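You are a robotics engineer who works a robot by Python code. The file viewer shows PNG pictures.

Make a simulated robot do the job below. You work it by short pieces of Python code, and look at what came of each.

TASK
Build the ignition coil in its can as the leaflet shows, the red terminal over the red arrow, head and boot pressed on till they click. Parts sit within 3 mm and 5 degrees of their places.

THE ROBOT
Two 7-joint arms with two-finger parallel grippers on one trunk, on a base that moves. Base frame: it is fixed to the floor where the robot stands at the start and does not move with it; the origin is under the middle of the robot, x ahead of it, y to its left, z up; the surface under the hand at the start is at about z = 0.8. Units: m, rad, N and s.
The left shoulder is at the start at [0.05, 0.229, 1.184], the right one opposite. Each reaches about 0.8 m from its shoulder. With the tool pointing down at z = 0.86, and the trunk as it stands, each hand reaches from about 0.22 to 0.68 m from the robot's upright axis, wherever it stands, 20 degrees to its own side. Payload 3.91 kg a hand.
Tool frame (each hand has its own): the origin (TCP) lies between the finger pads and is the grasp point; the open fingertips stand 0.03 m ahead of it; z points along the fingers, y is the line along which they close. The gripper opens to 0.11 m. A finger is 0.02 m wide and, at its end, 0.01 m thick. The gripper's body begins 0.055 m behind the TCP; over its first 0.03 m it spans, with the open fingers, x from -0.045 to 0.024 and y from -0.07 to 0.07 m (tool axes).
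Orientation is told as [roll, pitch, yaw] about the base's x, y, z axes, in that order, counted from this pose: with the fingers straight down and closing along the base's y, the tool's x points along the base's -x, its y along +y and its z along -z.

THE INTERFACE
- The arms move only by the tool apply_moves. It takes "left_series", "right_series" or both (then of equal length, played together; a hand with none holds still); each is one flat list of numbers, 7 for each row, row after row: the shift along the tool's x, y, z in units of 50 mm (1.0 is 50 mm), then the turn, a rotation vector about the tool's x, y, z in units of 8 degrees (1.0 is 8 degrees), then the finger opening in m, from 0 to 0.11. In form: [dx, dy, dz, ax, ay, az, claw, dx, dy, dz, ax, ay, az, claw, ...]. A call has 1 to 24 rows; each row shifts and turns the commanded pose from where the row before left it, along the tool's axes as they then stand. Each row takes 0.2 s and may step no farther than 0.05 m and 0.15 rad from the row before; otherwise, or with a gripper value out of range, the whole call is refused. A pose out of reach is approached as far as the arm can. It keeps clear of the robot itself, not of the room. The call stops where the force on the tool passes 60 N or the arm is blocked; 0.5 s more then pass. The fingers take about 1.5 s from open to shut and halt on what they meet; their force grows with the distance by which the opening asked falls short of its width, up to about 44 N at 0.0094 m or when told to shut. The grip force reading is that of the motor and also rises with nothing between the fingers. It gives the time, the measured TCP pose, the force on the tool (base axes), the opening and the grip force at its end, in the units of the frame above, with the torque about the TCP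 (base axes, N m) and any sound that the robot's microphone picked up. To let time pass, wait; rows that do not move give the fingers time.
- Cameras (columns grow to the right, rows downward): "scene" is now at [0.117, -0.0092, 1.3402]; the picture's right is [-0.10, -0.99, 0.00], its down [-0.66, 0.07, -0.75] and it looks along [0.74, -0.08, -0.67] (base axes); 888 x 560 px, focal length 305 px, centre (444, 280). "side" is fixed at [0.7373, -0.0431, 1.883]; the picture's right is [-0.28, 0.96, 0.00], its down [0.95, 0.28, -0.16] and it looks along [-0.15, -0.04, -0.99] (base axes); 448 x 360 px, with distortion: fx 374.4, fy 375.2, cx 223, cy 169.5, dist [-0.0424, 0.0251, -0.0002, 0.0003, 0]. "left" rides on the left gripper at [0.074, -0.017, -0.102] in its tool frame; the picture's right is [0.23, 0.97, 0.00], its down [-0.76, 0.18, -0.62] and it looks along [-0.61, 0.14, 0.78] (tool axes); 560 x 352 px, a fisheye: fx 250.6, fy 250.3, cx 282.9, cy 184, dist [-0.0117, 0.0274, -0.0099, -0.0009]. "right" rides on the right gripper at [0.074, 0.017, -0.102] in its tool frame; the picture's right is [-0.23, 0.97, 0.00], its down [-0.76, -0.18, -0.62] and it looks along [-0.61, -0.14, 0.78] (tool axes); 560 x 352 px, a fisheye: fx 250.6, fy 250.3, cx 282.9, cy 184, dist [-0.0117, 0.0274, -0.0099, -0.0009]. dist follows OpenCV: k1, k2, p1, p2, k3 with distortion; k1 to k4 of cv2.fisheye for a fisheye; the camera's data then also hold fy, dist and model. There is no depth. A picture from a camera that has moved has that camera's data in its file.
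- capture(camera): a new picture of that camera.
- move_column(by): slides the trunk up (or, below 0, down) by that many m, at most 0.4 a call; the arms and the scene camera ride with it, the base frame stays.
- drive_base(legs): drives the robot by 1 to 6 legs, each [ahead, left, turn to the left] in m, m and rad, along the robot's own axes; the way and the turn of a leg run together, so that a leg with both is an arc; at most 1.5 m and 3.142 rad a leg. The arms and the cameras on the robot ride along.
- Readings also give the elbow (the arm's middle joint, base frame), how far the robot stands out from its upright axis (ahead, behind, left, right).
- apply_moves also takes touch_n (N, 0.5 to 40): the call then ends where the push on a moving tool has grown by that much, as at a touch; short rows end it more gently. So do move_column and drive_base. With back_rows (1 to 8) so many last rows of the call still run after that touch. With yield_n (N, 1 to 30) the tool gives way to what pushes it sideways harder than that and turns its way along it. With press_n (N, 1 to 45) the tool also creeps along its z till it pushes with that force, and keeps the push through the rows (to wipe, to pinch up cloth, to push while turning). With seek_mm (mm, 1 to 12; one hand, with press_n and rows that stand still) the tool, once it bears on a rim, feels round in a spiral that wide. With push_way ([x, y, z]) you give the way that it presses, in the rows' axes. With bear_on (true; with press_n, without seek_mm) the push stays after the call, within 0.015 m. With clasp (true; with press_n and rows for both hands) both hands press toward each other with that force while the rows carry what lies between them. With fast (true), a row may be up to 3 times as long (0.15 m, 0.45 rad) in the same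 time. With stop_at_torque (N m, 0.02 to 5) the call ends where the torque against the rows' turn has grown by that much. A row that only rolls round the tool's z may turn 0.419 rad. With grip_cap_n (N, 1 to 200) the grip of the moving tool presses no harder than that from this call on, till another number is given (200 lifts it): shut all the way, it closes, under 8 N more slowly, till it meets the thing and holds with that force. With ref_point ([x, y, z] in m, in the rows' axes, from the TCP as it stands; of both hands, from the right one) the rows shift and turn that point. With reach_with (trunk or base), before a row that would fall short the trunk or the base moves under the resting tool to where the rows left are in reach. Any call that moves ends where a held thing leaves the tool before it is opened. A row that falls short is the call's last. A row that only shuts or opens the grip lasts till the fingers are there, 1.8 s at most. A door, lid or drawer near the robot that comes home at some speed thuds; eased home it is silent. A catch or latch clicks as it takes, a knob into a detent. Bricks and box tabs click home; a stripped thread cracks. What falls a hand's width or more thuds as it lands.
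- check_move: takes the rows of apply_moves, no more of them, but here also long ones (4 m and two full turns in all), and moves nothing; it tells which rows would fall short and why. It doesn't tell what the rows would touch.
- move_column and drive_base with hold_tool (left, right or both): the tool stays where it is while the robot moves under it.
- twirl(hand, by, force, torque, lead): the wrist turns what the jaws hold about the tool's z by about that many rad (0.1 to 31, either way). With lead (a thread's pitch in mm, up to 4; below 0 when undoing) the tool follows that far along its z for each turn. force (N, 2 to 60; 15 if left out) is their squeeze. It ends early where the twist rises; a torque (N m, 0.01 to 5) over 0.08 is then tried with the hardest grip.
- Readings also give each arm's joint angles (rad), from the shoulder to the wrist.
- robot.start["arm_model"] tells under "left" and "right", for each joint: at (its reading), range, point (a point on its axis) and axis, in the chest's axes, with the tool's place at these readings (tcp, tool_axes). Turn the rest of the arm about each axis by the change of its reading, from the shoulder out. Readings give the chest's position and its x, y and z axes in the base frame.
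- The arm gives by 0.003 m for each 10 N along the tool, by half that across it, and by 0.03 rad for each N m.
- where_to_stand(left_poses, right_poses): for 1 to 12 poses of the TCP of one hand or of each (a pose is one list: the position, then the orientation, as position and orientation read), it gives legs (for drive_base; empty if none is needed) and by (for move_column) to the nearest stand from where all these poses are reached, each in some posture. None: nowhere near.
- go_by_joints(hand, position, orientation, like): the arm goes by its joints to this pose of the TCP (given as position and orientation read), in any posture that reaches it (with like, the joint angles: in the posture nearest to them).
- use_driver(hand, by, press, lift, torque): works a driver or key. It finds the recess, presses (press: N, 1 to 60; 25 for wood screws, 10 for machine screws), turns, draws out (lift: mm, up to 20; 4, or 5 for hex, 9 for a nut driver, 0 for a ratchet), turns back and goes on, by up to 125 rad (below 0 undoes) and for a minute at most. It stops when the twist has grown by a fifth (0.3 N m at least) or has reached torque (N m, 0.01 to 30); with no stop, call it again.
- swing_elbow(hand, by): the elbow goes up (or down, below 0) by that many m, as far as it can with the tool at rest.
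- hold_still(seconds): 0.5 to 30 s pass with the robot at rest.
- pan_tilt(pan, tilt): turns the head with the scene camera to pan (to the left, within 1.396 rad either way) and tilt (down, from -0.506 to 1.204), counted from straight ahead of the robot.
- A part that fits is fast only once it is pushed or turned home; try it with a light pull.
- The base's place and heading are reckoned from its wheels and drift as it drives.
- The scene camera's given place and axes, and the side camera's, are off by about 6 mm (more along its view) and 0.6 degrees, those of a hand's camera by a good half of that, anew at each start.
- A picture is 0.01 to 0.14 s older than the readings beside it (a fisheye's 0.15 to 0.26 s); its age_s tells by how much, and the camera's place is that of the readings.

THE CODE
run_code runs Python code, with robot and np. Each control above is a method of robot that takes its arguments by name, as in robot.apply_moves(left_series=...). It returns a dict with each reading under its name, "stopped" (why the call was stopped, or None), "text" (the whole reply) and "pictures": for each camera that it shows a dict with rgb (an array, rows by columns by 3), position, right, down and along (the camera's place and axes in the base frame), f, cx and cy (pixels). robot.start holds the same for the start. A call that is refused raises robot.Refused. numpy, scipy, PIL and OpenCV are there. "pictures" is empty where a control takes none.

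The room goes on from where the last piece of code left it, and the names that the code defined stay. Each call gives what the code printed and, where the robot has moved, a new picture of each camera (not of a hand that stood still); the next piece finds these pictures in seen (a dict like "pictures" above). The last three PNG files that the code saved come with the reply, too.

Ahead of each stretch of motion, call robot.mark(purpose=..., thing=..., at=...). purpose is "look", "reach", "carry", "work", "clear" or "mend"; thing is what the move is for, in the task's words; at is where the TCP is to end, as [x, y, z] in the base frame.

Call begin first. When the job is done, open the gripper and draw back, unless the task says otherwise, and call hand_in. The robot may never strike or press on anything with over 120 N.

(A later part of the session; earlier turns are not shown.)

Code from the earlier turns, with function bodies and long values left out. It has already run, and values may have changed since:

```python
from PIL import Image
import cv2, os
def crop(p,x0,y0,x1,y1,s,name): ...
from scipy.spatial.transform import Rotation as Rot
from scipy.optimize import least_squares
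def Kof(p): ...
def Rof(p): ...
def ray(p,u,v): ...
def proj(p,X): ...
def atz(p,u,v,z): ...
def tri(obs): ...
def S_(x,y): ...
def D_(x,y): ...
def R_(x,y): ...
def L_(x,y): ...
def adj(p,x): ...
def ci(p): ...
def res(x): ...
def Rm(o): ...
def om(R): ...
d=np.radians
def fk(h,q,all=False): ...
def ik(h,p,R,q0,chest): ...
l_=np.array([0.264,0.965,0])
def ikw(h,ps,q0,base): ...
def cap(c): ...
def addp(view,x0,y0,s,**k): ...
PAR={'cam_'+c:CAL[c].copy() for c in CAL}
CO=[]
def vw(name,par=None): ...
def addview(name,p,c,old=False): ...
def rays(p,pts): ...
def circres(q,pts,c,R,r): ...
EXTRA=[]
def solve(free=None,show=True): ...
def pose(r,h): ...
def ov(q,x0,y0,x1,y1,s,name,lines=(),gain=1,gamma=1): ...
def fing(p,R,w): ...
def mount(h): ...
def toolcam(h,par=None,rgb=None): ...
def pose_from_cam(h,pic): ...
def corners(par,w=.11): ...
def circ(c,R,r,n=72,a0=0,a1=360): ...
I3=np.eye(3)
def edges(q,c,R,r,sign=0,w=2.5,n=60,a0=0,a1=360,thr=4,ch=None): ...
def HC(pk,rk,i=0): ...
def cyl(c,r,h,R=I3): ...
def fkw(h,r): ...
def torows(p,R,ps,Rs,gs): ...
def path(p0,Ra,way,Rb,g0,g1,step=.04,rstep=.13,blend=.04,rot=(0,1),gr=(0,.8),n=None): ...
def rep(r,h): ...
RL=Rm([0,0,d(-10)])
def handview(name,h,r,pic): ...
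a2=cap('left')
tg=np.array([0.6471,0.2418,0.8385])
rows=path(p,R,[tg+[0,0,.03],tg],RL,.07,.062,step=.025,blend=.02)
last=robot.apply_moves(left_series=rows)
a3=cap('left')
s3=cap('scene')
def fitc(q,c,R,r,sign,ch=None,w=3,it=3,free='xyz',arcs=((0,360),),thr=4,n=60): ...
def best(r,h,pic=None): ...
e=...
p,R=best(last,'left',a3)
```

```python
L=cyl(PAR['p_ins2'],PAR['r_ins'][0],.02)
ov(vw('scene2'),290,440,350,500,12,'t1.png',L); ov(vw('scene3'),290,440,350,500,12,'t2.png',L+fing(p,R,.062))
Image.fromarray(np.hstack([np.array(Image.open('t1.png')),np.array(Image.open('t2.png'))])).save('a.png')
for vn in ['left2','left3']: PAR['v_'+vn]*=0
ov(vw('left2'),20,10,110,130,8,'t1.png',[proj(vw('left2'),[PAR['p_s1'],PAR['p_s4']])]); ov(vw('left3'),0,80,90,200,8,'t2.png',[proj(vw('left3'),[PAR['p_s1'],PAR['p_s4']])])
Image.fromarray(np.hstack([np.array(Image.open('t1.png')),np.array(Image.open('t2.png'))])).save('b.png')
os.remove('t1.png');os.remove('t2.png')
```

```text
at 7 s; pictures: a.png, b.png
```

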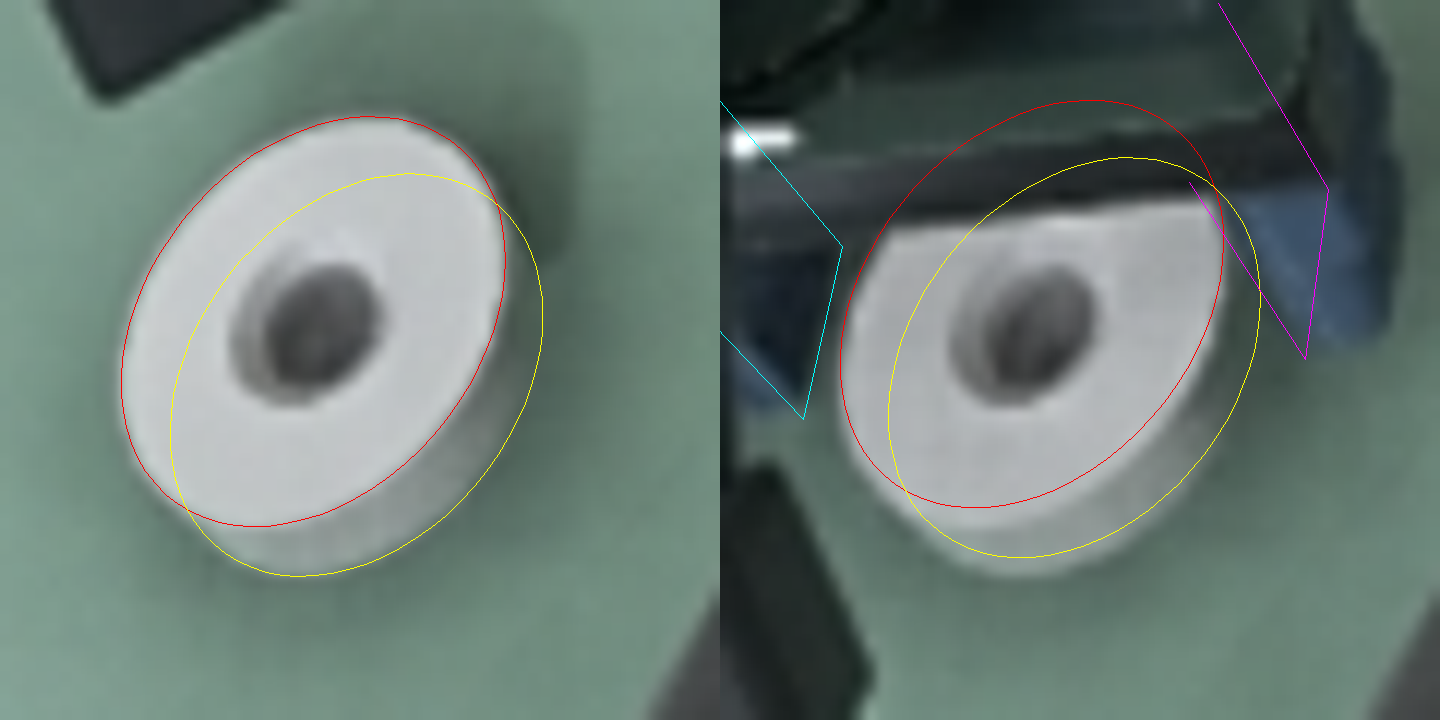

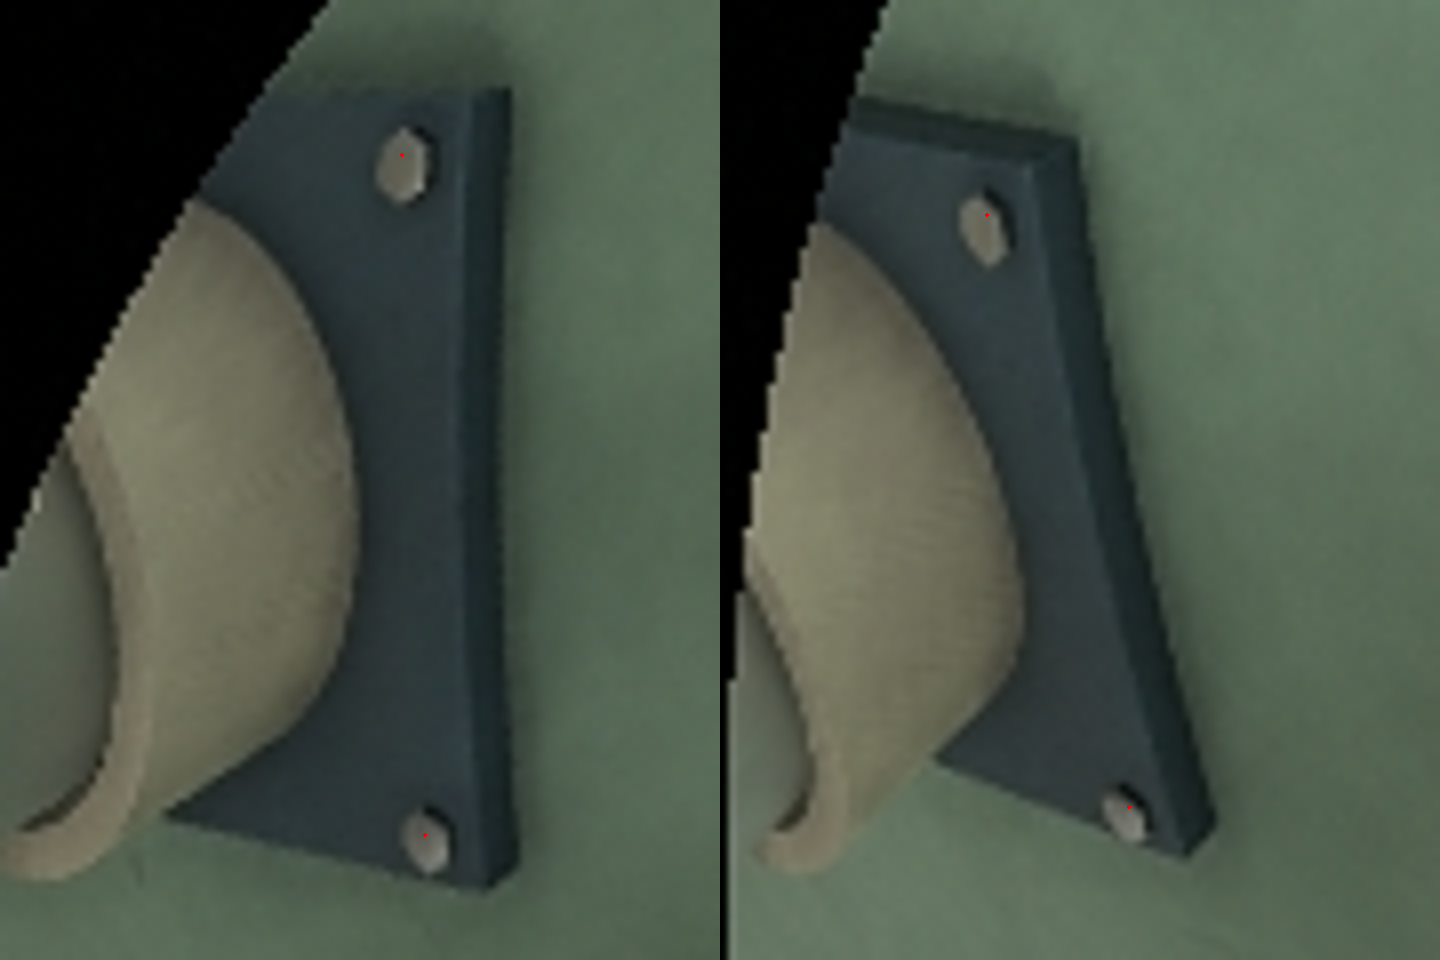

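```python
CO[:]=[c for c in CO if c[1]!='left2']
addp('left3',0,80,8,s1=(983-720,229),s4=(1125-720,816))
e=edges(vw('scene3'),*HC('p_can','r_can')(PAR),sign=1,w=1.5,n=30); CO.append((HC('p_can','r_can'),'scene3',e,.5))
solve(show=['cam_','fin','p_can','p_ins','r_','v_left','v_scene'])
print('in tool',R.T@(PAR['p_ins2']-p))
```

```text
cost 87.7 n 828
cam_scene [ 0.0081 -0.0028  0.0066 -0.0041 -0.0018  0.0015] +- [1.3 1.8 1.9 2.6 2.3 1.8]
cam_side [0.0004 0.0016 0.0027 0.0051 0.0032 0.0015] +- [3.4 3.6 3.1 3.8 3.5 3.5]
cam_right [-0.0032 -0.0011  0.0068  0.005  -0.0016 -0.0013] +- [0.4 1.1 1.9 2.7 2.2 1.7]
cam_left [ 0.0044 -0.     -0.0003  0.0003  0.0013  0.0004] +- [0.5 1.1 1.9 2.  2.2 1.7]
v_scene0 [ 0.0003  0.0002 -0.0007  0.0002 -0.001  -0.0002] +- [0.7 0.6 0.8 1.2 1.3 1.3]
v_left0 [-0.      0.0002 -0.0005  0.0002  0.0008  0.0007] +- [0.6 0.6 0.6 1.3 1.4 1.3]
v_scene1 [-0.     -0.      0.0004  0.      0.0002  0.0002] +- [0.6 0.6 0.7 1.1 1.1 1.2]
v_left1 [ 0.0005 -0.0008  0.0001 -0.0007 -0.0003 -0.0011] +- [0.6 0.6 0.6 1.4 1.3 1.4]
p_ins [0.6957 0.2149 0.8218] +- [1.3 0.6 2.1]
p_can [ 0.6357 -0.0017  0.9041] +- [1.2 0.6 2.1]
fin [0.0275 0.0095 0.0009] +- [1.8 0.2 0.8]
r_can [0.0233 0.0264] +- [0.1 0.1]
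r_ins [0.023] +- [0.1]
v_left2 [-0.0001  0.0001 -0.0001  0.      0.0002  0.0002] +- [0.5 0.4 0.4 1.4 1.4 1.4]
v_scene2 [-0.     -0.0001  0.     -0.0002  0.0004  0.0002] +- [0.4 0.5 0.5 1.1 1.2 1.3]
p_ins2 [0.6425 0.2432 0.8218] +- [1.2 0.5 2.1]
v_left3 [ 0.     -0.      0.0002  0.0003 -0.0005 -0.0004] +- [0.4 0.4 0.4 1.4 1.4 1.4]
v_scene3 [-0.0001 -0.      0.0001 -0.0002  0.0002 -0.    ] +- [0.4 0.5 0.5 1.1 1.2 1.5]
in tool [0.0058 0.0011 0.0181]
at 7 s; pictures: none, as the robot has not moved
```

```python
robot.mark(purpose='reach',thing='insulator',at=[0.6425,0.2432,0.840])
rows=[.06,.011,0,0,0,0,.058, .052,.011,0,0,0,0,.054, 0,0,0,0,0,0,.04]
last=robot.apply_moves(left_series=rows); rep(last,'left')
if 0.041<last['left_gripper_width']<0.048:
    p,R=best(last,'left'); RG=R.copy()
    tg=np.array([0.6357,-0.0017,0.954])
    rows=path(p,R,[[p[0],p[1]-.01,0.975],tg+[0,0,.021],tg],RG,.04,.04,step=.04,blend=.07)
    print(robot.check_move(left_series=rows)['text'])
    robot.mark(purpose='carry',thing='insulator',at=[0.6357,-0.0017,0.935])
    last=robot.apply_moves(left_series=rows); rep(last,'left')
```

```text
t 7.8 stopped None
 read [0.642  0.2425 0.8407] [ 0.06  0.23 -9.97]
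 fk   [0.6428 0.2432 0.8404] [  0.03   0.33 -10.03]
 F [-0.5, -0.4, 0.7] T [-0.01, 0.0, -0.01] w 0.0447 gf 20.1 q [1.218, 0.833, -1.784, 2.234, -2.054, 1.36, -1.66] elbow [0.6518, 0.5382, 1.104] chest [0.3191, 0.142, 1.1837]
 > left joints allow a turn about the tool's z of: [1.396, -5.236]
every row is in reach
t 10.6 stopped None
 read [ 0.6339 -0.0003  0.9533] [ 0.06  0.   -9.97]
 fk   [ 0.6358 -0.0009  0.9538] [-0.12  0.14 -9.95]
 F [-0.1, -0.9, -0.6] T [-0.01, -0.02, -0.01] w 0.0447 gf 20.1 q [1.456, 0.021, -1.593, 1.726, -1.686, 1.562, -1.431] elbow [0.709, 0.2942, 1.1501] chest [0.3192, 0.1421, 1.1841]
 > left joints allow a turn about the tool's z of: [1.571, -4.538]
at 11 s; pictures: scene, left, side
```

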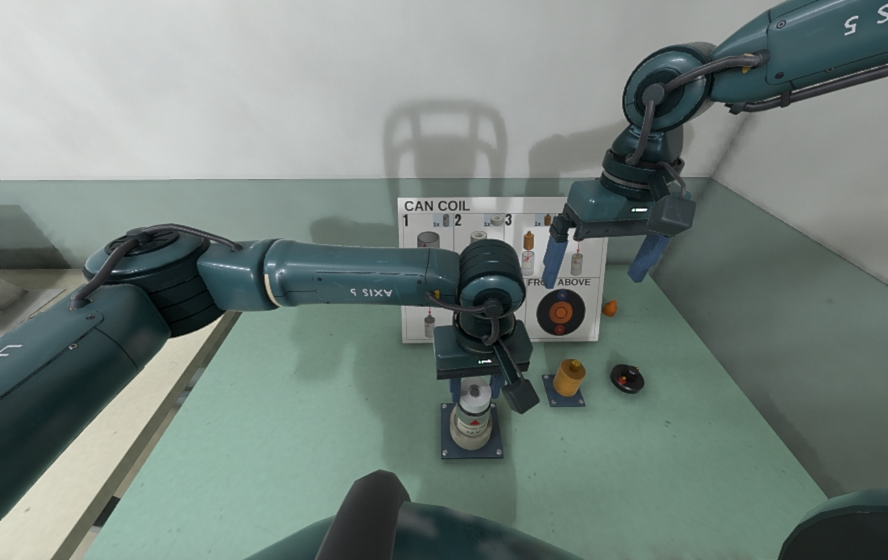

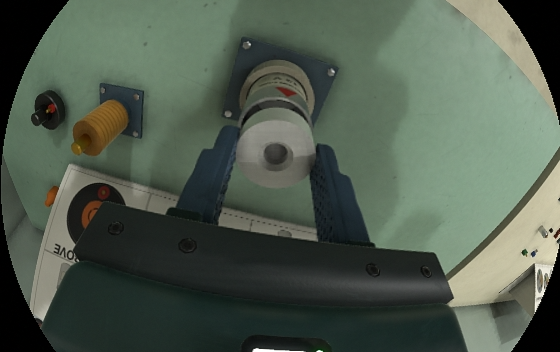

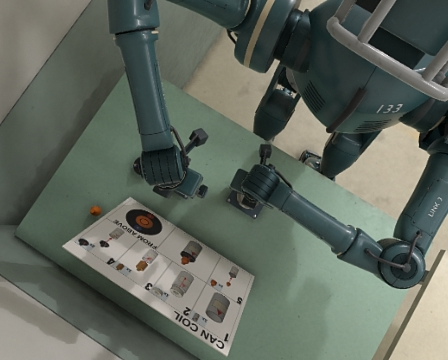

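```python
a4=cap('left'); s4=cap('scene')
p,R=handview('left4','left',last,a4); addview('scene4',s4,'scene'); print(p,pose_from_cam('left',a4)[0])
q=vw('left4')
c,r_,e,sd_=fitc(q,p+R@[0,0,.018],I3,.023,-1,ch=[1,0,0],w=4,it=4,arcs=((-100,100),)); print(c,R.T@(c-p),sd_)
ov(q,205,25,355,200,7,'a.png',cyl(c,.023,.02)+[circ(*HC('p_can','r_can')(PAR)),circ(*HC('p_can','r_can',1)(PAR)),proj(q,[PAR['p_s%d'%i] for i in(1,2,3)])])
ov(q,205,25,355,200,7,'b.png')
ov(q,25,70,155,220,7,'c.png')
```

```text
[ 0.6353 -0.0009  0.9532] [ 0.6356 -0.0013  0.9524]
[ 0.6357 -0.0009  0.9342] [-0.0004  0.0001  0.019 ] 0.4268784298450866
at 11 s; pictures: a.png, b.png, c.png
```

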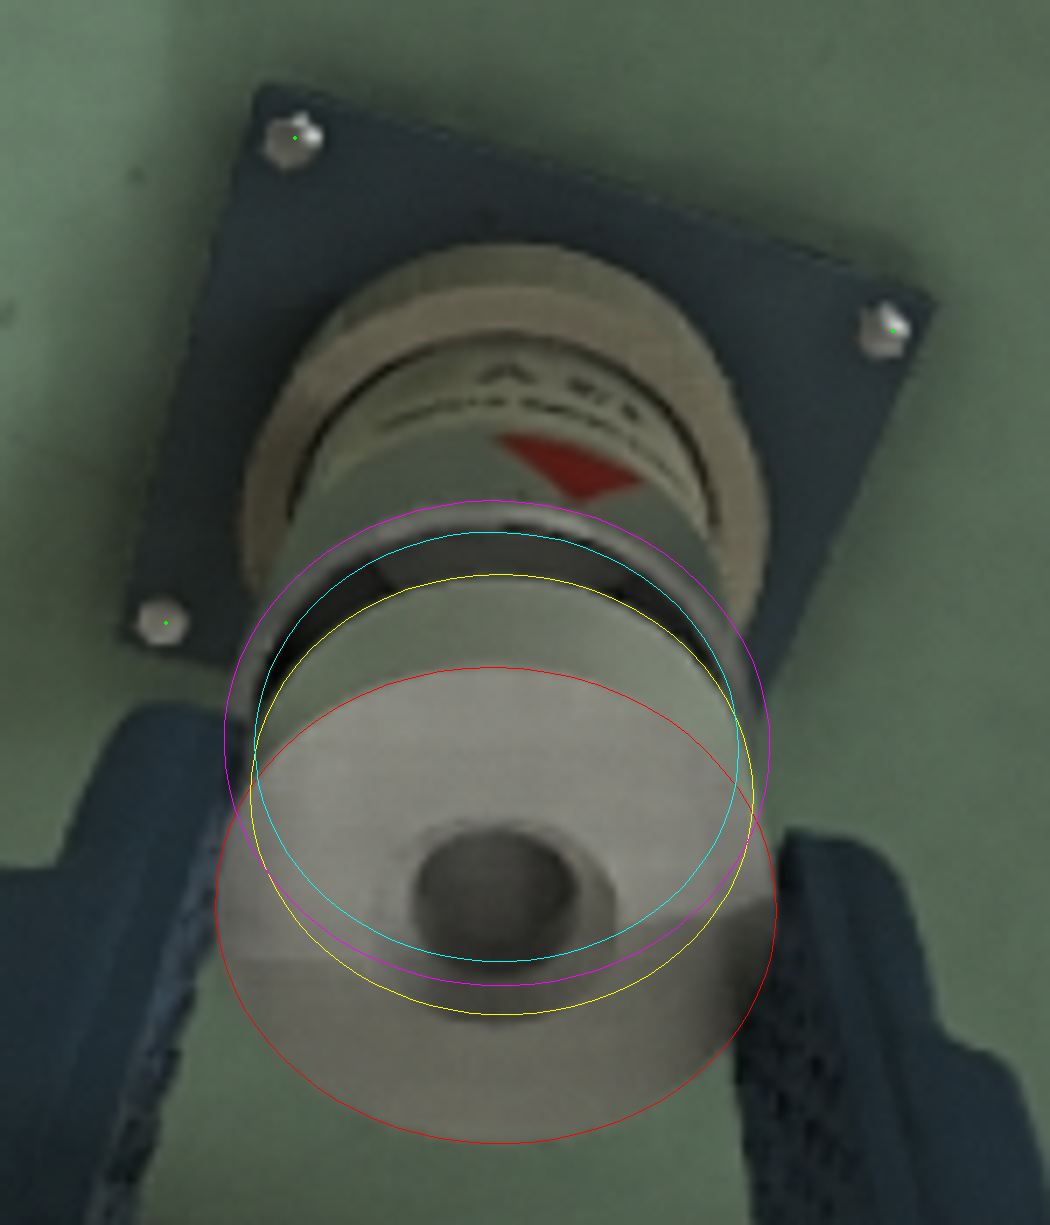

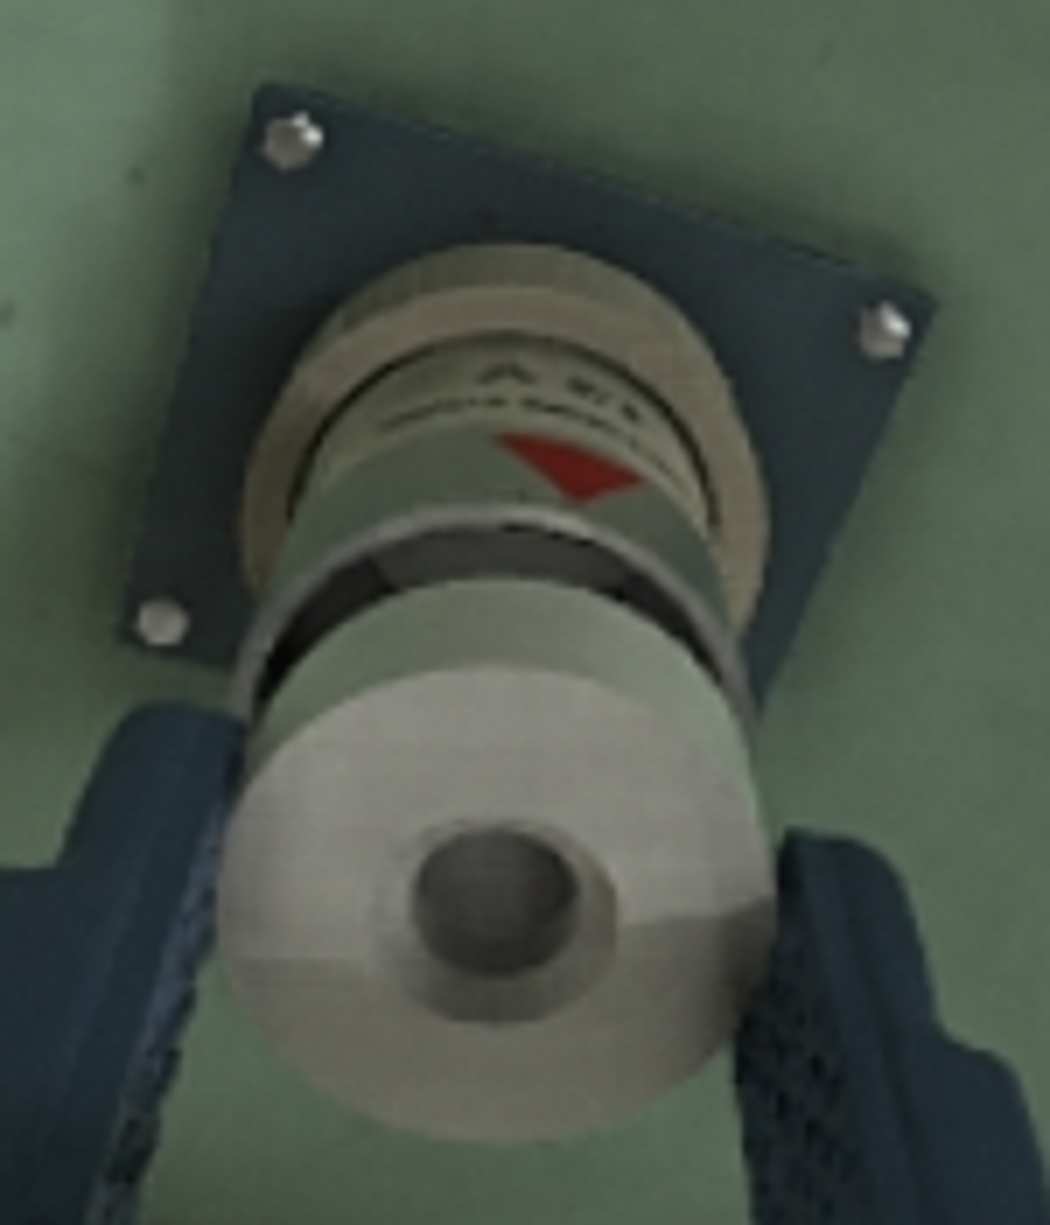

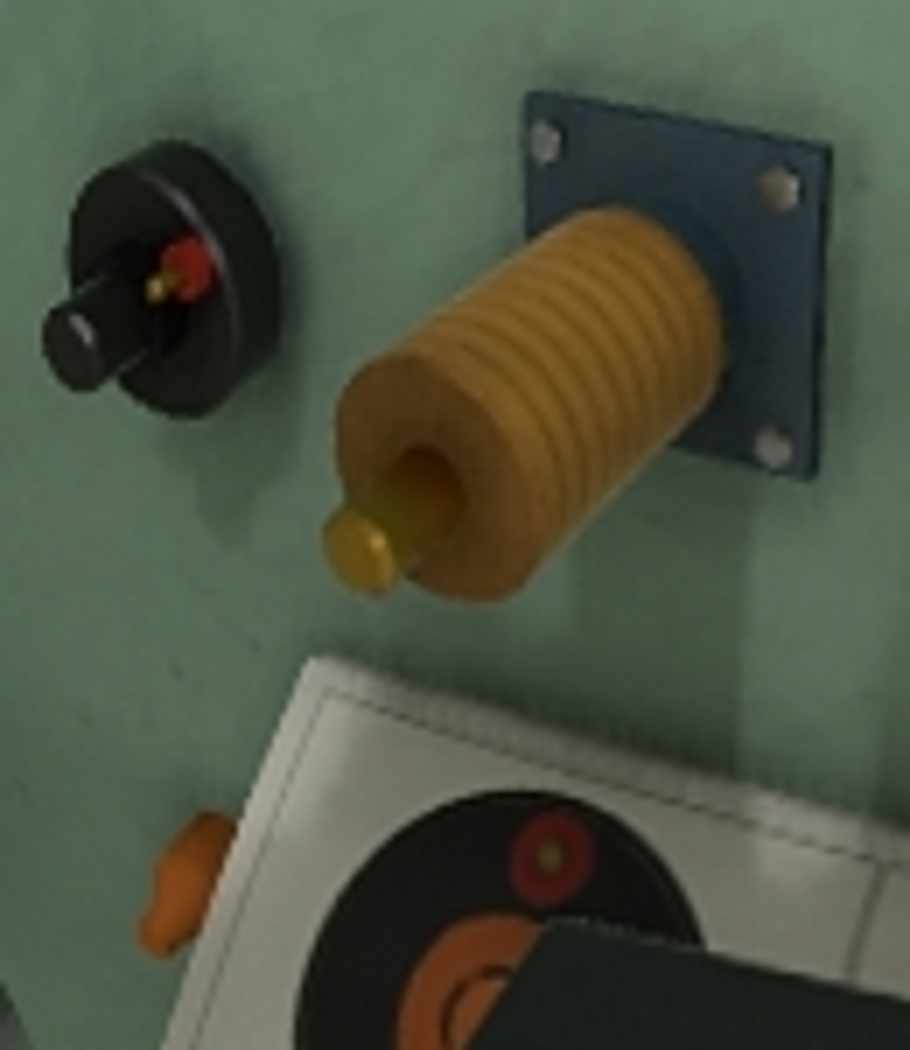

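```python
addp('left4',205,25,7,s2=(292,141),s1=(885,329),s3=(162,622),atip=(581,505),aL=(492,433),aR=(650,481))
addp('left4',25,70,7,w2=(544,142),w1=(780,187),w4=(772,447),pin=(358,550),rtip=(154,292),tower=(71,348),boot=(154,938))
addp('scene1',425,370,10,atip=(503,490),aR=(437,548),aL=(558,547))
e=edges(q,*HC('p_can','r_can')(PAR),sign=1,w=2,n=30,a0=115,a1=255); CO.append((HC('p_can','r_can'),'left4',e,.4))
solve(show=['cam_l','p_can','r_','v_left4','p_a','p_pin','p_tower','p_boot'])
q=vw('left4')
c,r_,e,sd_=fitc(q,p+R@[0,0,.018],I3,.023,-1,ch=[1,-.6,.3],w=2.5,it=3,thr=2); print(c,R.T@(c-p),sd_,len(e))
cc,r_,e,sd_=fitc(q,PAR['p_can'],I3,.0237,1,w=2,free='xyr',arcs=((112,258),),n=120); print(cc,r_,sd_)
for k in ['p_atip','p_aL','p_aR']: v=PAR[k]-PAR['p_can']; print(k,np.degrees(np.arctan2(v[1],v[0])),np.hypot(*v[:2]))
dxy=(cc+PAR['p_can'])/2-c; dxy[2]=0; print(dxy)
if np.linalg.norm(dxy)<.002:
    zs=[.003,.007,.011,.014,.016,.018,.020,.022,.024]
    rows=torows(p,R,[p+dxy*min(1,(i+1)/2)-[0,0,z] for i,z in enumerate(zs)],[R]*len(zs),[.04]*len(zs))
    last=robot.apply_moves(left_series=rows,touch_n=3); rep(last,'left')
```

```text
cost 104.7 n 904
cam_left [ 0.0043  0.0002  0.     -0.0008  0.0007 -0.0002] +- [0.4 1.1 1.9 1.9 2.1 1.6]
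p_tower [ 0.6383 -0.3186  0.8422] +- [1.4 1.2 2.4]
p_can [ 0.6356 -0.0019  0.9034] +- [1.1 0.5 2. ]
p_pin [ 0.6555 -0.1933  0.893 ] +- [1.2 0.8 2.2]
r_can [0.0234 0.0264] +- [0.1 0.1]
r_ins [0.023] +- [0.1]
v_left4 [ 0.0002  0.0006 -0.0002 -0.0006 -0.0002 -0.0007] +- [0.4 0.4 0.4 1.4 1.2 1.2]
p_atip [0.6103 0.0052 0.9027] +- [1.4 0.5 3.2]
p_aR [0.6141 0.0129 0.8812] +- [1.4 0.5 3.5]
p_aL [ 0.6092 -0.0035  0.8831] +- [1.9 0.6 5.5]
p_boot [ 0.802  -0.4121  0.8354] +- [3.3 4.6 3.9]
[ 0.6357 -0.0006  0.935 ] [-0.0003  0.0004  0.0182] 0.4232580819887209 57
[ 0.6355 -0.0019  0.9034] 0.023331003315841512 0.25925751896750693
p_atip 164.3042565000799 0.026340333106668442
p_aL -176.51481726428003 0.02652709986770631
p_aR 145.57472399855635 0.026106446900240294
[-0.0001 -0.0013  0.    ]
t 13.0 stopped stopped in row 9 (left hand): the force on the tool changed by as much as was asked; the commanded pose now lies on the row's line, as far along as the tool got
 read [ 0.634  -0.0025  0.9337] [ 0.06  0.   -9.97]
 fk   [ 0.6358 -0.002   0.9337] [-0.02  0.09 -9.92]
 F [0.0, 0.1, 0.3] T [0.0, -0.01, 0.0] w 0.0447 gf 20.0 q [1.426, 0.016, -1.628, 1.71, -1.721, 1.532, -1.436] elbow [0.707, 0.2889, 1.1356] chest [0.319, 0.142, 1.184]
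 > left joints allow a turn about the tool's z of: [1.571, -4.538]
 > stopped in row 9 (left hand): the force on the tool changed by as much as was asked; the commanded pose now lies on the row's line, as far along as the tool got
at 13 s; pictures: scene, left, side
```

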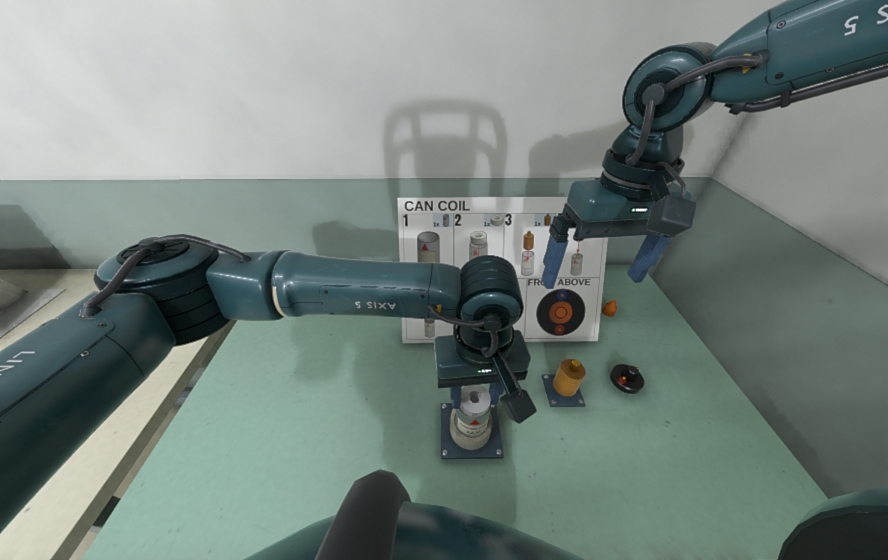

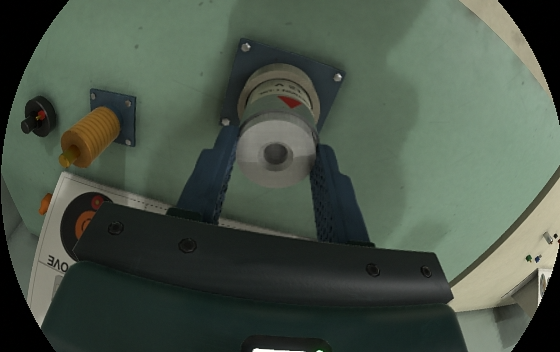

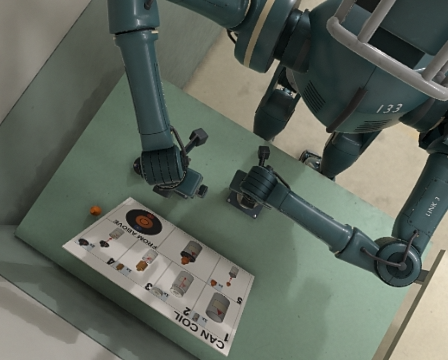

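```python
a5=cap('left'); ov(a5,215,60,345,200,6,'a.png')
robot.mark(purpose='clear',thing='insulator',at=[0.6358,-0.002,0.934])
last=robot.apply_moves(left_series=[0,0,0,0,0,0,.06]); rep(last,'left')
```

```text
t 13.5 stopped None
 read [ 0.634  -0.0025  0.9337] [ 0.06  0.   -9.97]
 fk   [ 0.6359 -0.002   0.9336] [-0.02  0.1  -9.92]
 F [-1.1, 0.0, -0.4] T [0.0, -0.04, -0.03] w 0.0597 gf 0.0 q [1.426, 0.016, -1.628, 1.71, -1.721, 1.532, -1.436] elbow [0.7071, 0.29, 1.1387] chest [0.3191, 0.142, 1.184]
 > left joints allow a turn about the tool's z of: [1.571, -4.538]
at 14 s; pictures: scene, left, side, a.png
```

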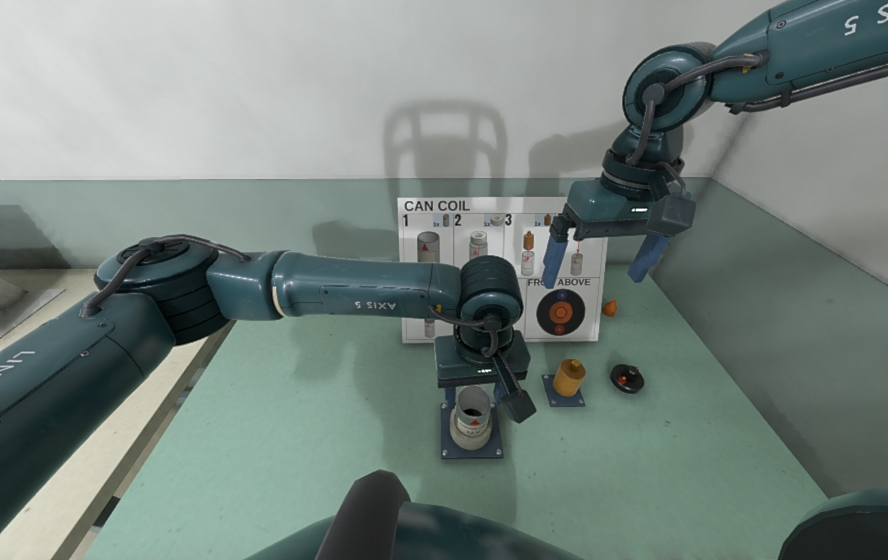

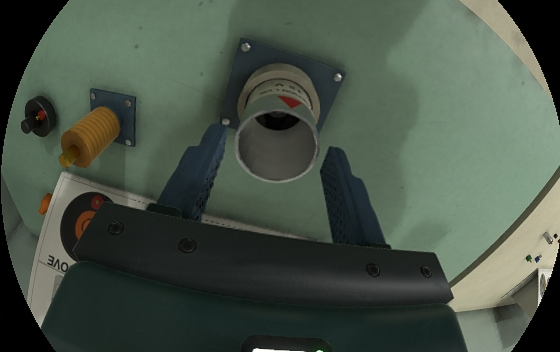

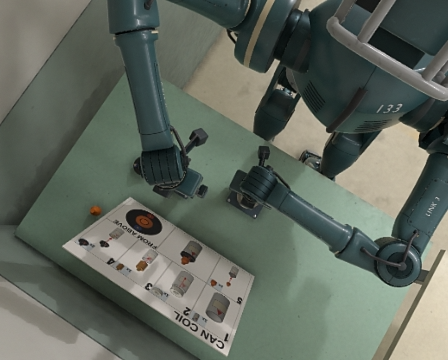

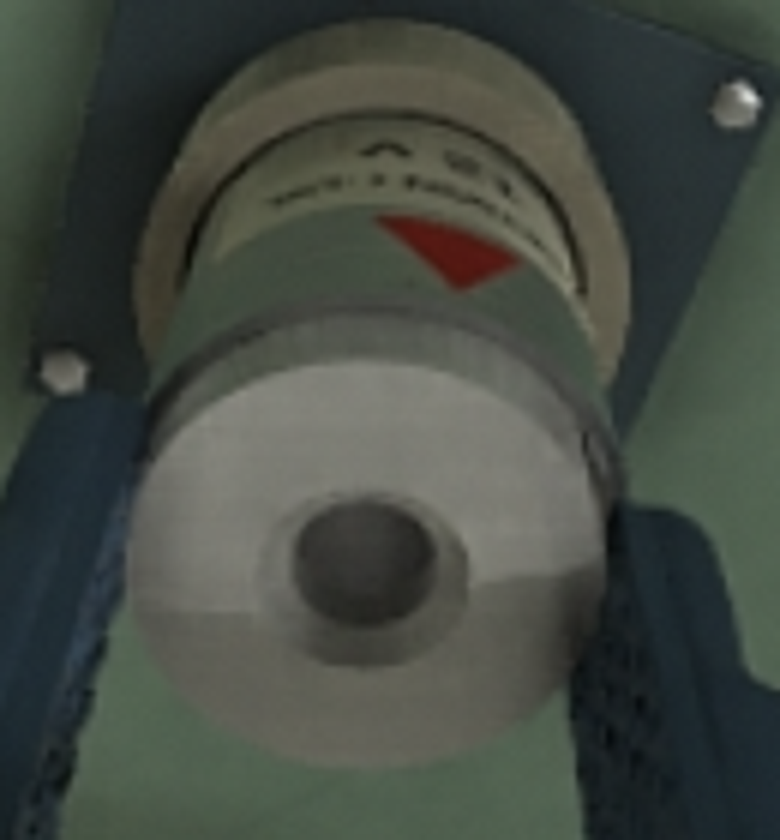

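```python
a6=cap('left'); p,R=handview('left6','left',last,a6); q=vw('left6')
ov(q,215,60,345,200,7,'a.png',[circ(PAR['p_can'],I3,.024),circ(np.r_[PAR['p_can'][:2],.831],I3,.023),circ(np.r_[PAR['p_can'][:2],.831],I3,.01)],gamma=.7)
```

```text
at 14 s; pictures: a.png
```

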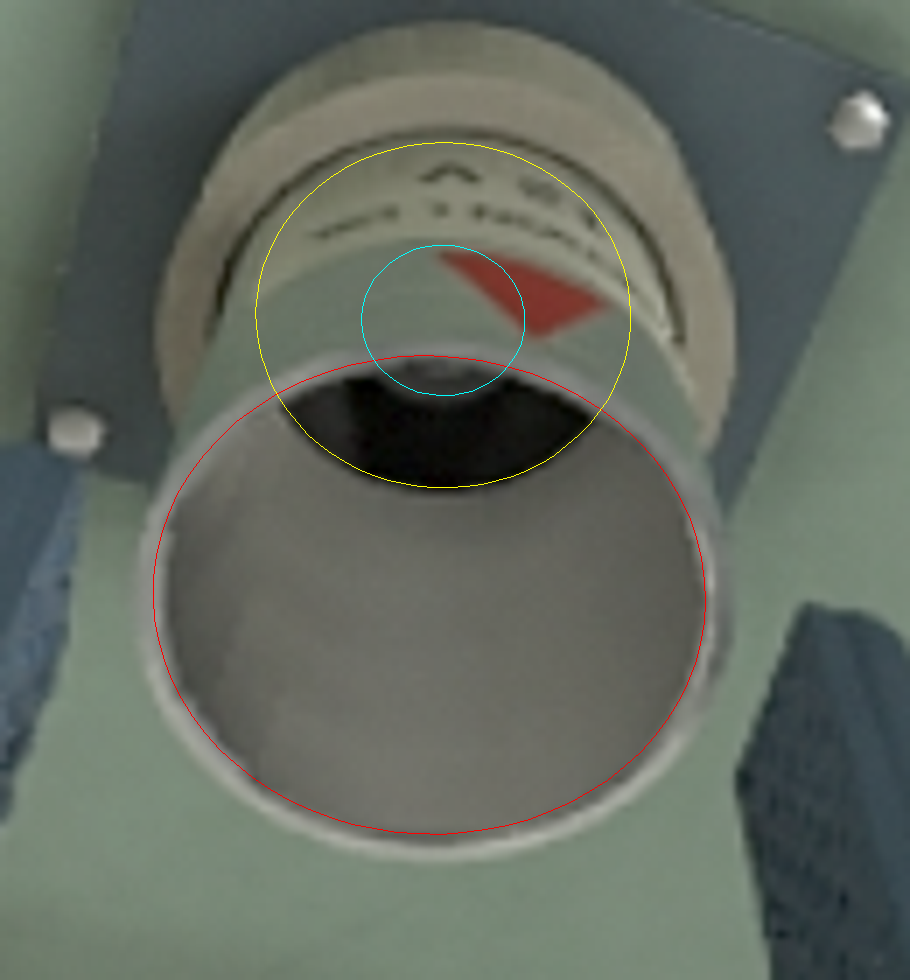

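```python
addp('left6',215,60,7,s1=(860,121),s3=(76,431),atip=(540,342),aL=(431,250),aR=(616,302))
e=edges(q,*HC('p_can','r_can',1)(PAR),sign=-1,w=2,n=50,ch=[1,-1,.5],thr=2); CO.append((HC('p_can','r_can',1),'left6',e,.4))
EXTRA.append(lambda par,Q:[(par['p_can'][2]-.9033)/.0007])
solve(show=['cam_','p_can','r_','v_left6','p_a','p_pin','p_tower','p_boot','p_rt','p_bt'])
for k in ['p_atip','p_aL','p_aR']: v=PAR[k]-PAR['p_can']; print(k,np.degrees(np.arctan2(v[1],v[0])),np.hypot(*v[:2]))
def camat(h,p,R):
    t=toolcam(h); q=dict(t); q['position']=p+R@t['position']; q['right'],q['down'],q['along']=Rof(t)@R.T; return q
for tp in [[.62,.22,1.02],[.65,.21,1.0]]:
  for yaw in [-10,-25,-40]:
    print(tp,yaw,proj(camat('left',np.array(tp),Rm([0,0,d(yaw)])),[[.6356,-.002,z] for z in(.9,.94,.98)]).round().tolist())
def stack(xy,L,R=I3,o=None):
    o=np.r_[xy[:2],0] if o is None else o
    return [circ(o+R[:,2]*z,R,r) for z,r in L]
W=stack(PAR['p_pin'],[(.894,.006),(.876,.02),(.818,.02)])
H=stack(PAR['p_tower'],[(.843,.008),(.817,.029),(.801,.029)])
ov(vw('left4'),25,70,155,170,9,'a.png',W+H,gamma=.7)
ov(vw('left6'),10,80,145,180,9,'b.png',W+H,gamma=.7)
ov(vw('scene0'),470,258,565,312,14,'c.png',W+H,gamma=.7)
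```

```text
cost 133.3 n 963
cam_scene [ 0.0082 -0.0025  0.007  -0.004  -0.0018  0.0014] +- [1.2 1.4 1.2 2.5 2.2 1.7]
cam_side [0.0004 0.0014 0.0033 0.0055 0.0031 0.0012] +- [3.4 3.6 2.9 3.8 3.5 3.4]
cam_right [-0.0033 -0.0013  0.0073  0.0051 -0.002  -0.0011] +- [0.4 0.9 1.  2.6 2.1 1.7]
cam_left [ 0.0043 -0.0001  0.0002 -0.0007  0.0006 -0.    ] +- [0.4 0.8 0.9 1.8 2.  1.6]
p_rtip [ 0.6333 -0.2991  0.8326] +- [1.2 1.4 1.6]
p_btip [ 0.6435 -0.3384  0.8325] +- [1.5 2.2 3.2]
p_tower [ 0.6384 -0.3183  0.8422] +- [1.3 1.1 1.4]
p_can [ 0.6359 -0.0018  0.9034] +- [1.  0.4 0.7]
p_pin [ 0.6556 -0.1931  0.8929] +- [1.1 0.7 1. ]
r_can [0.0234 0.0262] +- [0.1 0.1]
r_ins [0.023] +- [0.1]
p_atip [0.6102 0.0055 0.9023] +- [1.3 0.4 2.4]
p_aR [0.6135 0.0132 0.8819] +- [1.3 0.5 2.5]
p_aL [ 0.6094 -0.0035  0.8814] +- [1.7 0.5 4.4]
p_boot [ 0.8019 -0.4116  0.8354] +- [3.2 4.5 3.3]
v_left6 [-0.0002 -0.0005  0.      0.0002  0.0005  0.0004] +- [0.4 0.4 0.4 1.4 1.4 1.4]
p_atip 164.1744861036086 0.02670321800325158
p_aL -176.20474931258047 0.026467670292291676
p_aR 146.1641976252207 0.02691424054115869
[0.62, 0.22, 1.02] -10 [[88.0, 119.0], [67.0, 136.0], [43.0, 157.0]]
[0.62, 0.22, 1.02] -25 [[108.0, 159.0], [91.0, 179.0], [73.0, 202.0]]
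[0.62, 0.22, 1.02] -40 [[136.0, 192.0], [123.0, 213.0], [109.0, 238.0]]
[0.65, 0.21, 1.0] -10 [[76.0, 101.0], [52.0, 118.0], [23.0, 140.0]]
[0.65, 0.21, 1.0] -25 [[92.0, 146.0], [72.0, 166.0], [50.0, 191.0]]
[0.65, 0.21, 1.0] -40 [[117.0, 183.0], [102.0, 206.0], [85.0, 232.0]]
at 14 s; pictures: a.png, b.png, c.png
```

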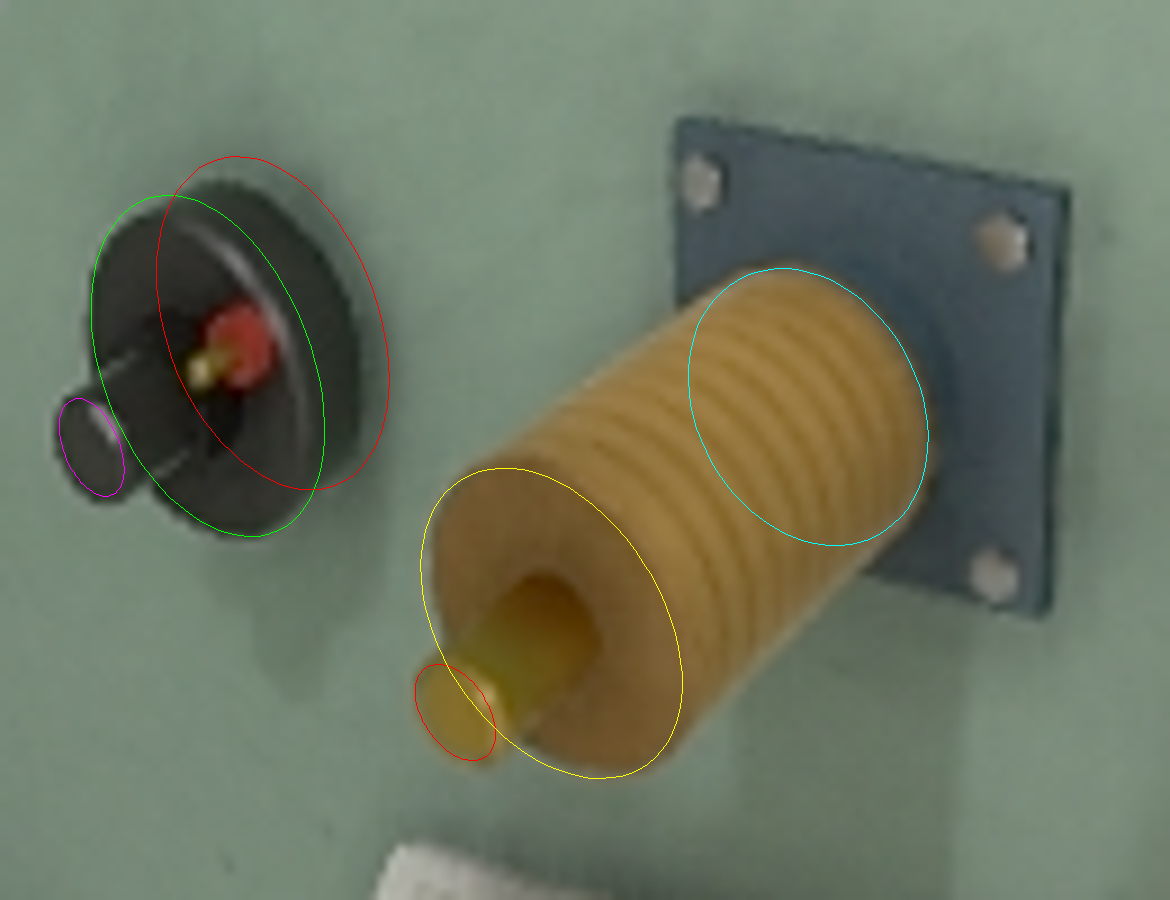

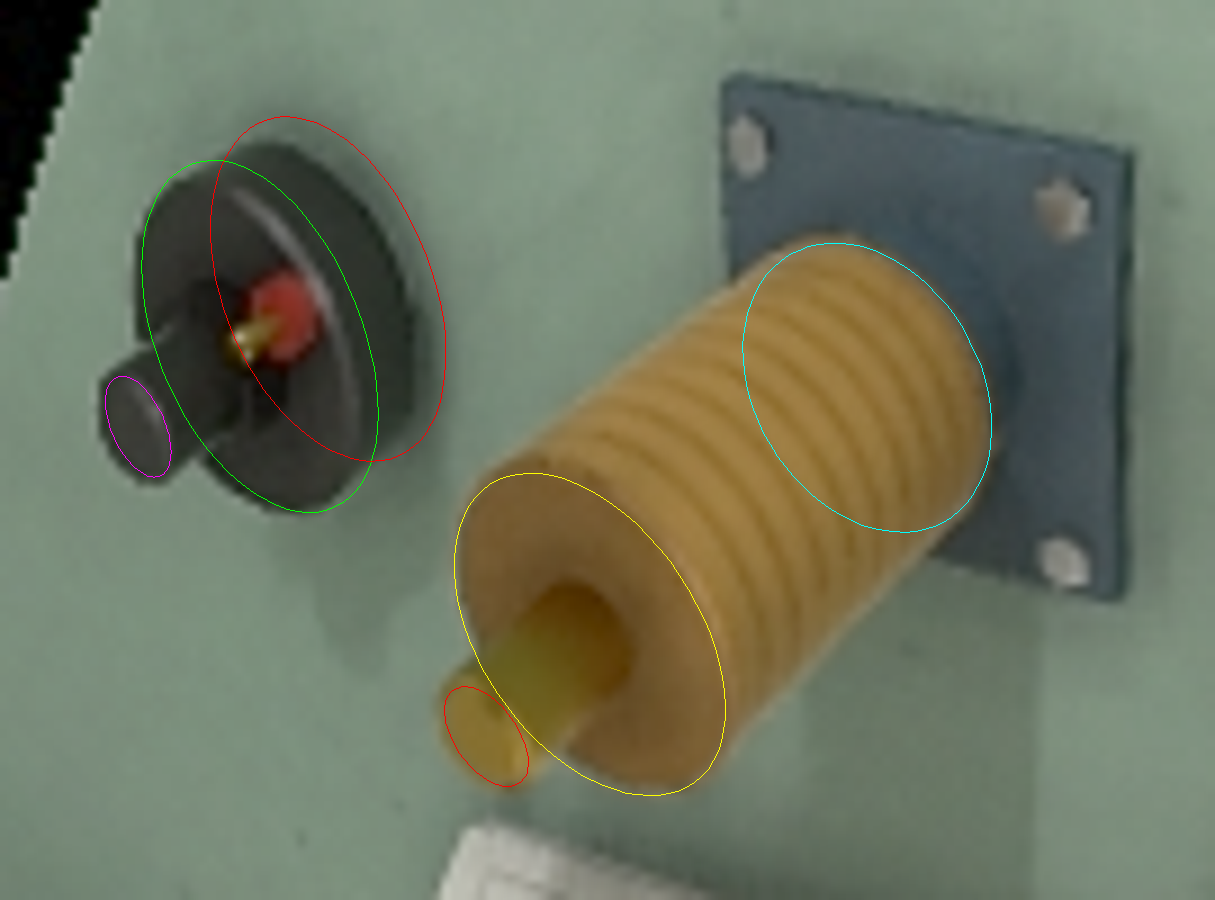

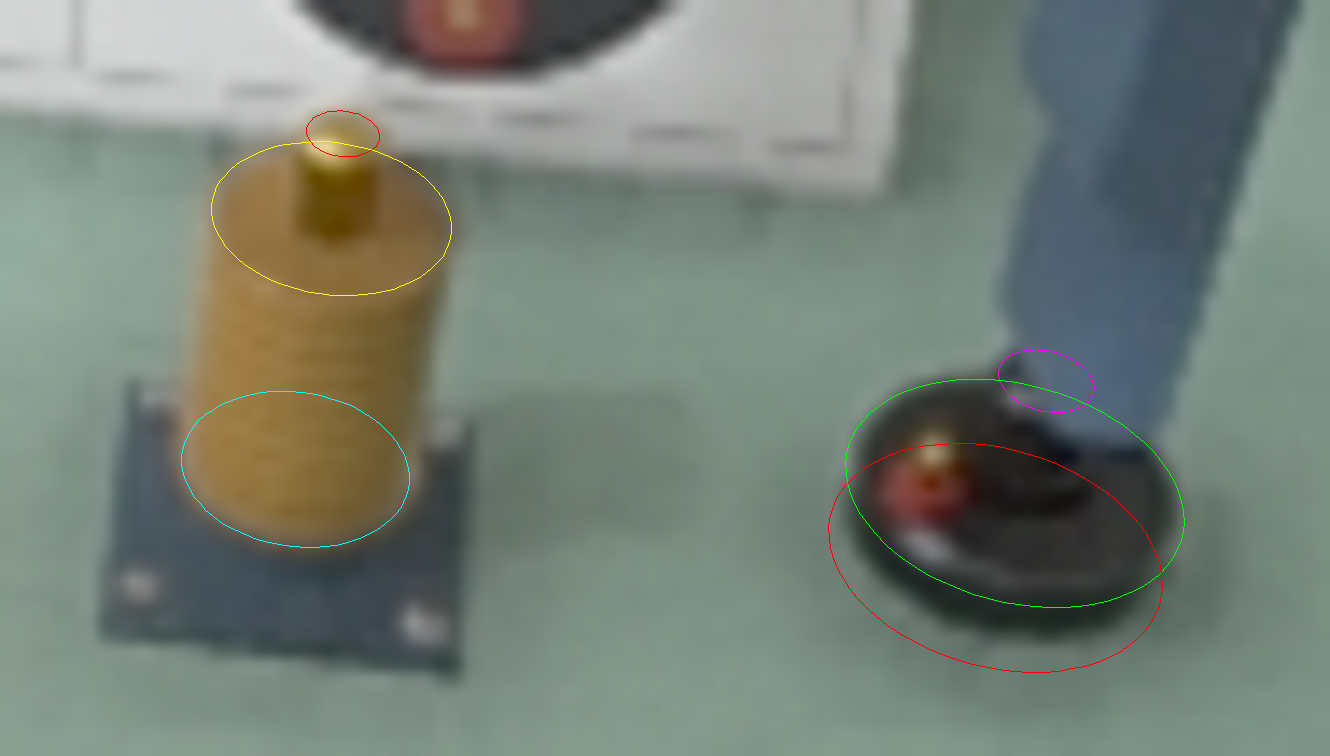

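```python
p,R=best(last,'left')
tg=np.array([.62,.22,1.02])
rows=path(p,R,[p+[0,0,.05],tg],Rm([0,0,d(-15)]),.06,.06,blend=.03)
robot.mark(purpose='clear',thing='insulator',at=list(tg))
last=robot.apply_moves(left_series=rows); rep(last,'left')
base=np.r_[last['chest position'],last['robot x, y, heading'][2]]
qb,e1,e2,el=ikw('right',[0.6556,-0.1931,.985,0,0,d(-15)],np.array([1.5,1.,-1.45,2,-1.5,1.5,-2]),base); print(qb,e1,el)
qa=np.array(last['right_joint angles']); Rb=Rot.from_euler('z',base[3]).as_matrix(); m=[]
for t in np.linspace(0,1,21):
    p,R,pts=fk('right',qa+(qb-qa)*t,True); m.append([(Rb@pts[3]+base[:3])@l_,(Rb@p+base[:3])[2]])
print('min elbow lateral, min z',np.min(m,0))
sd1=cap('side'); crop(sd1,215,165,280,230,10,'a.png')
if np.min(m,0)[0]>-.325:
    robot.mark(purpose='reach',thing='winding',at=[0.6556,-0.1931,.91])
    last=robot.go_by_joints(hand='right',position=[0.6556,-0.1931,.985],orientation=[0,0,float(d(-15))],like=[float(x) for x in qb]); rep(last,'right')
```

```text
t 15.8 stopped None
 read [0.6166 0.2194 1.0194] [ -0.17   0.   -14.95]
 fk   [0.6175 0.2199 1.0207] [ -0.19   0.03 -14.86]
 F [0.2, -0.7, 0.4] T [-0.01, -0.01, -0.01] w 0.0597 gf 0.1 q [1.536, 0.763, -1.421, 2.424, -1.492, 1.669, -1.56] elbow [0.6762, 0.5126, 1.175] chest [0.3191, 0.142, 1.184]
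 > left joints allow a turn about the tool's z of: [1.396, -4.538]
[ 1.4903  1.1368 -1.5075  2.0819 -1.6051  1.5788 -2.1127] 0.00019735624082220786 [ 0.4258 -0.3869  1.1733]
min elbow lateral, min z [-0.3111  0.9797]
t 19.9 stopped None
 read [ 0.6554 -0.1926  0.9855] [ -0.11  -0.11 -15.01]
 fk   [ 0.6551 -0.1933  0.9854] [ -0.07  -0.19 -15.16]
 F [0.1, -0.3, -0.3] T [-0.03, 0.02, 0.0] w 0.1101 gf 0.0 q [1.456, 1.131, -1.461, 2.079, -1.614, 1.599, -2.11] elbow [0.4272, -0.3847, 1.1662] chest [0.3173, 0.1417, 1.1826]
at 20 s; pictures: scene, right, left, side, a.png
```

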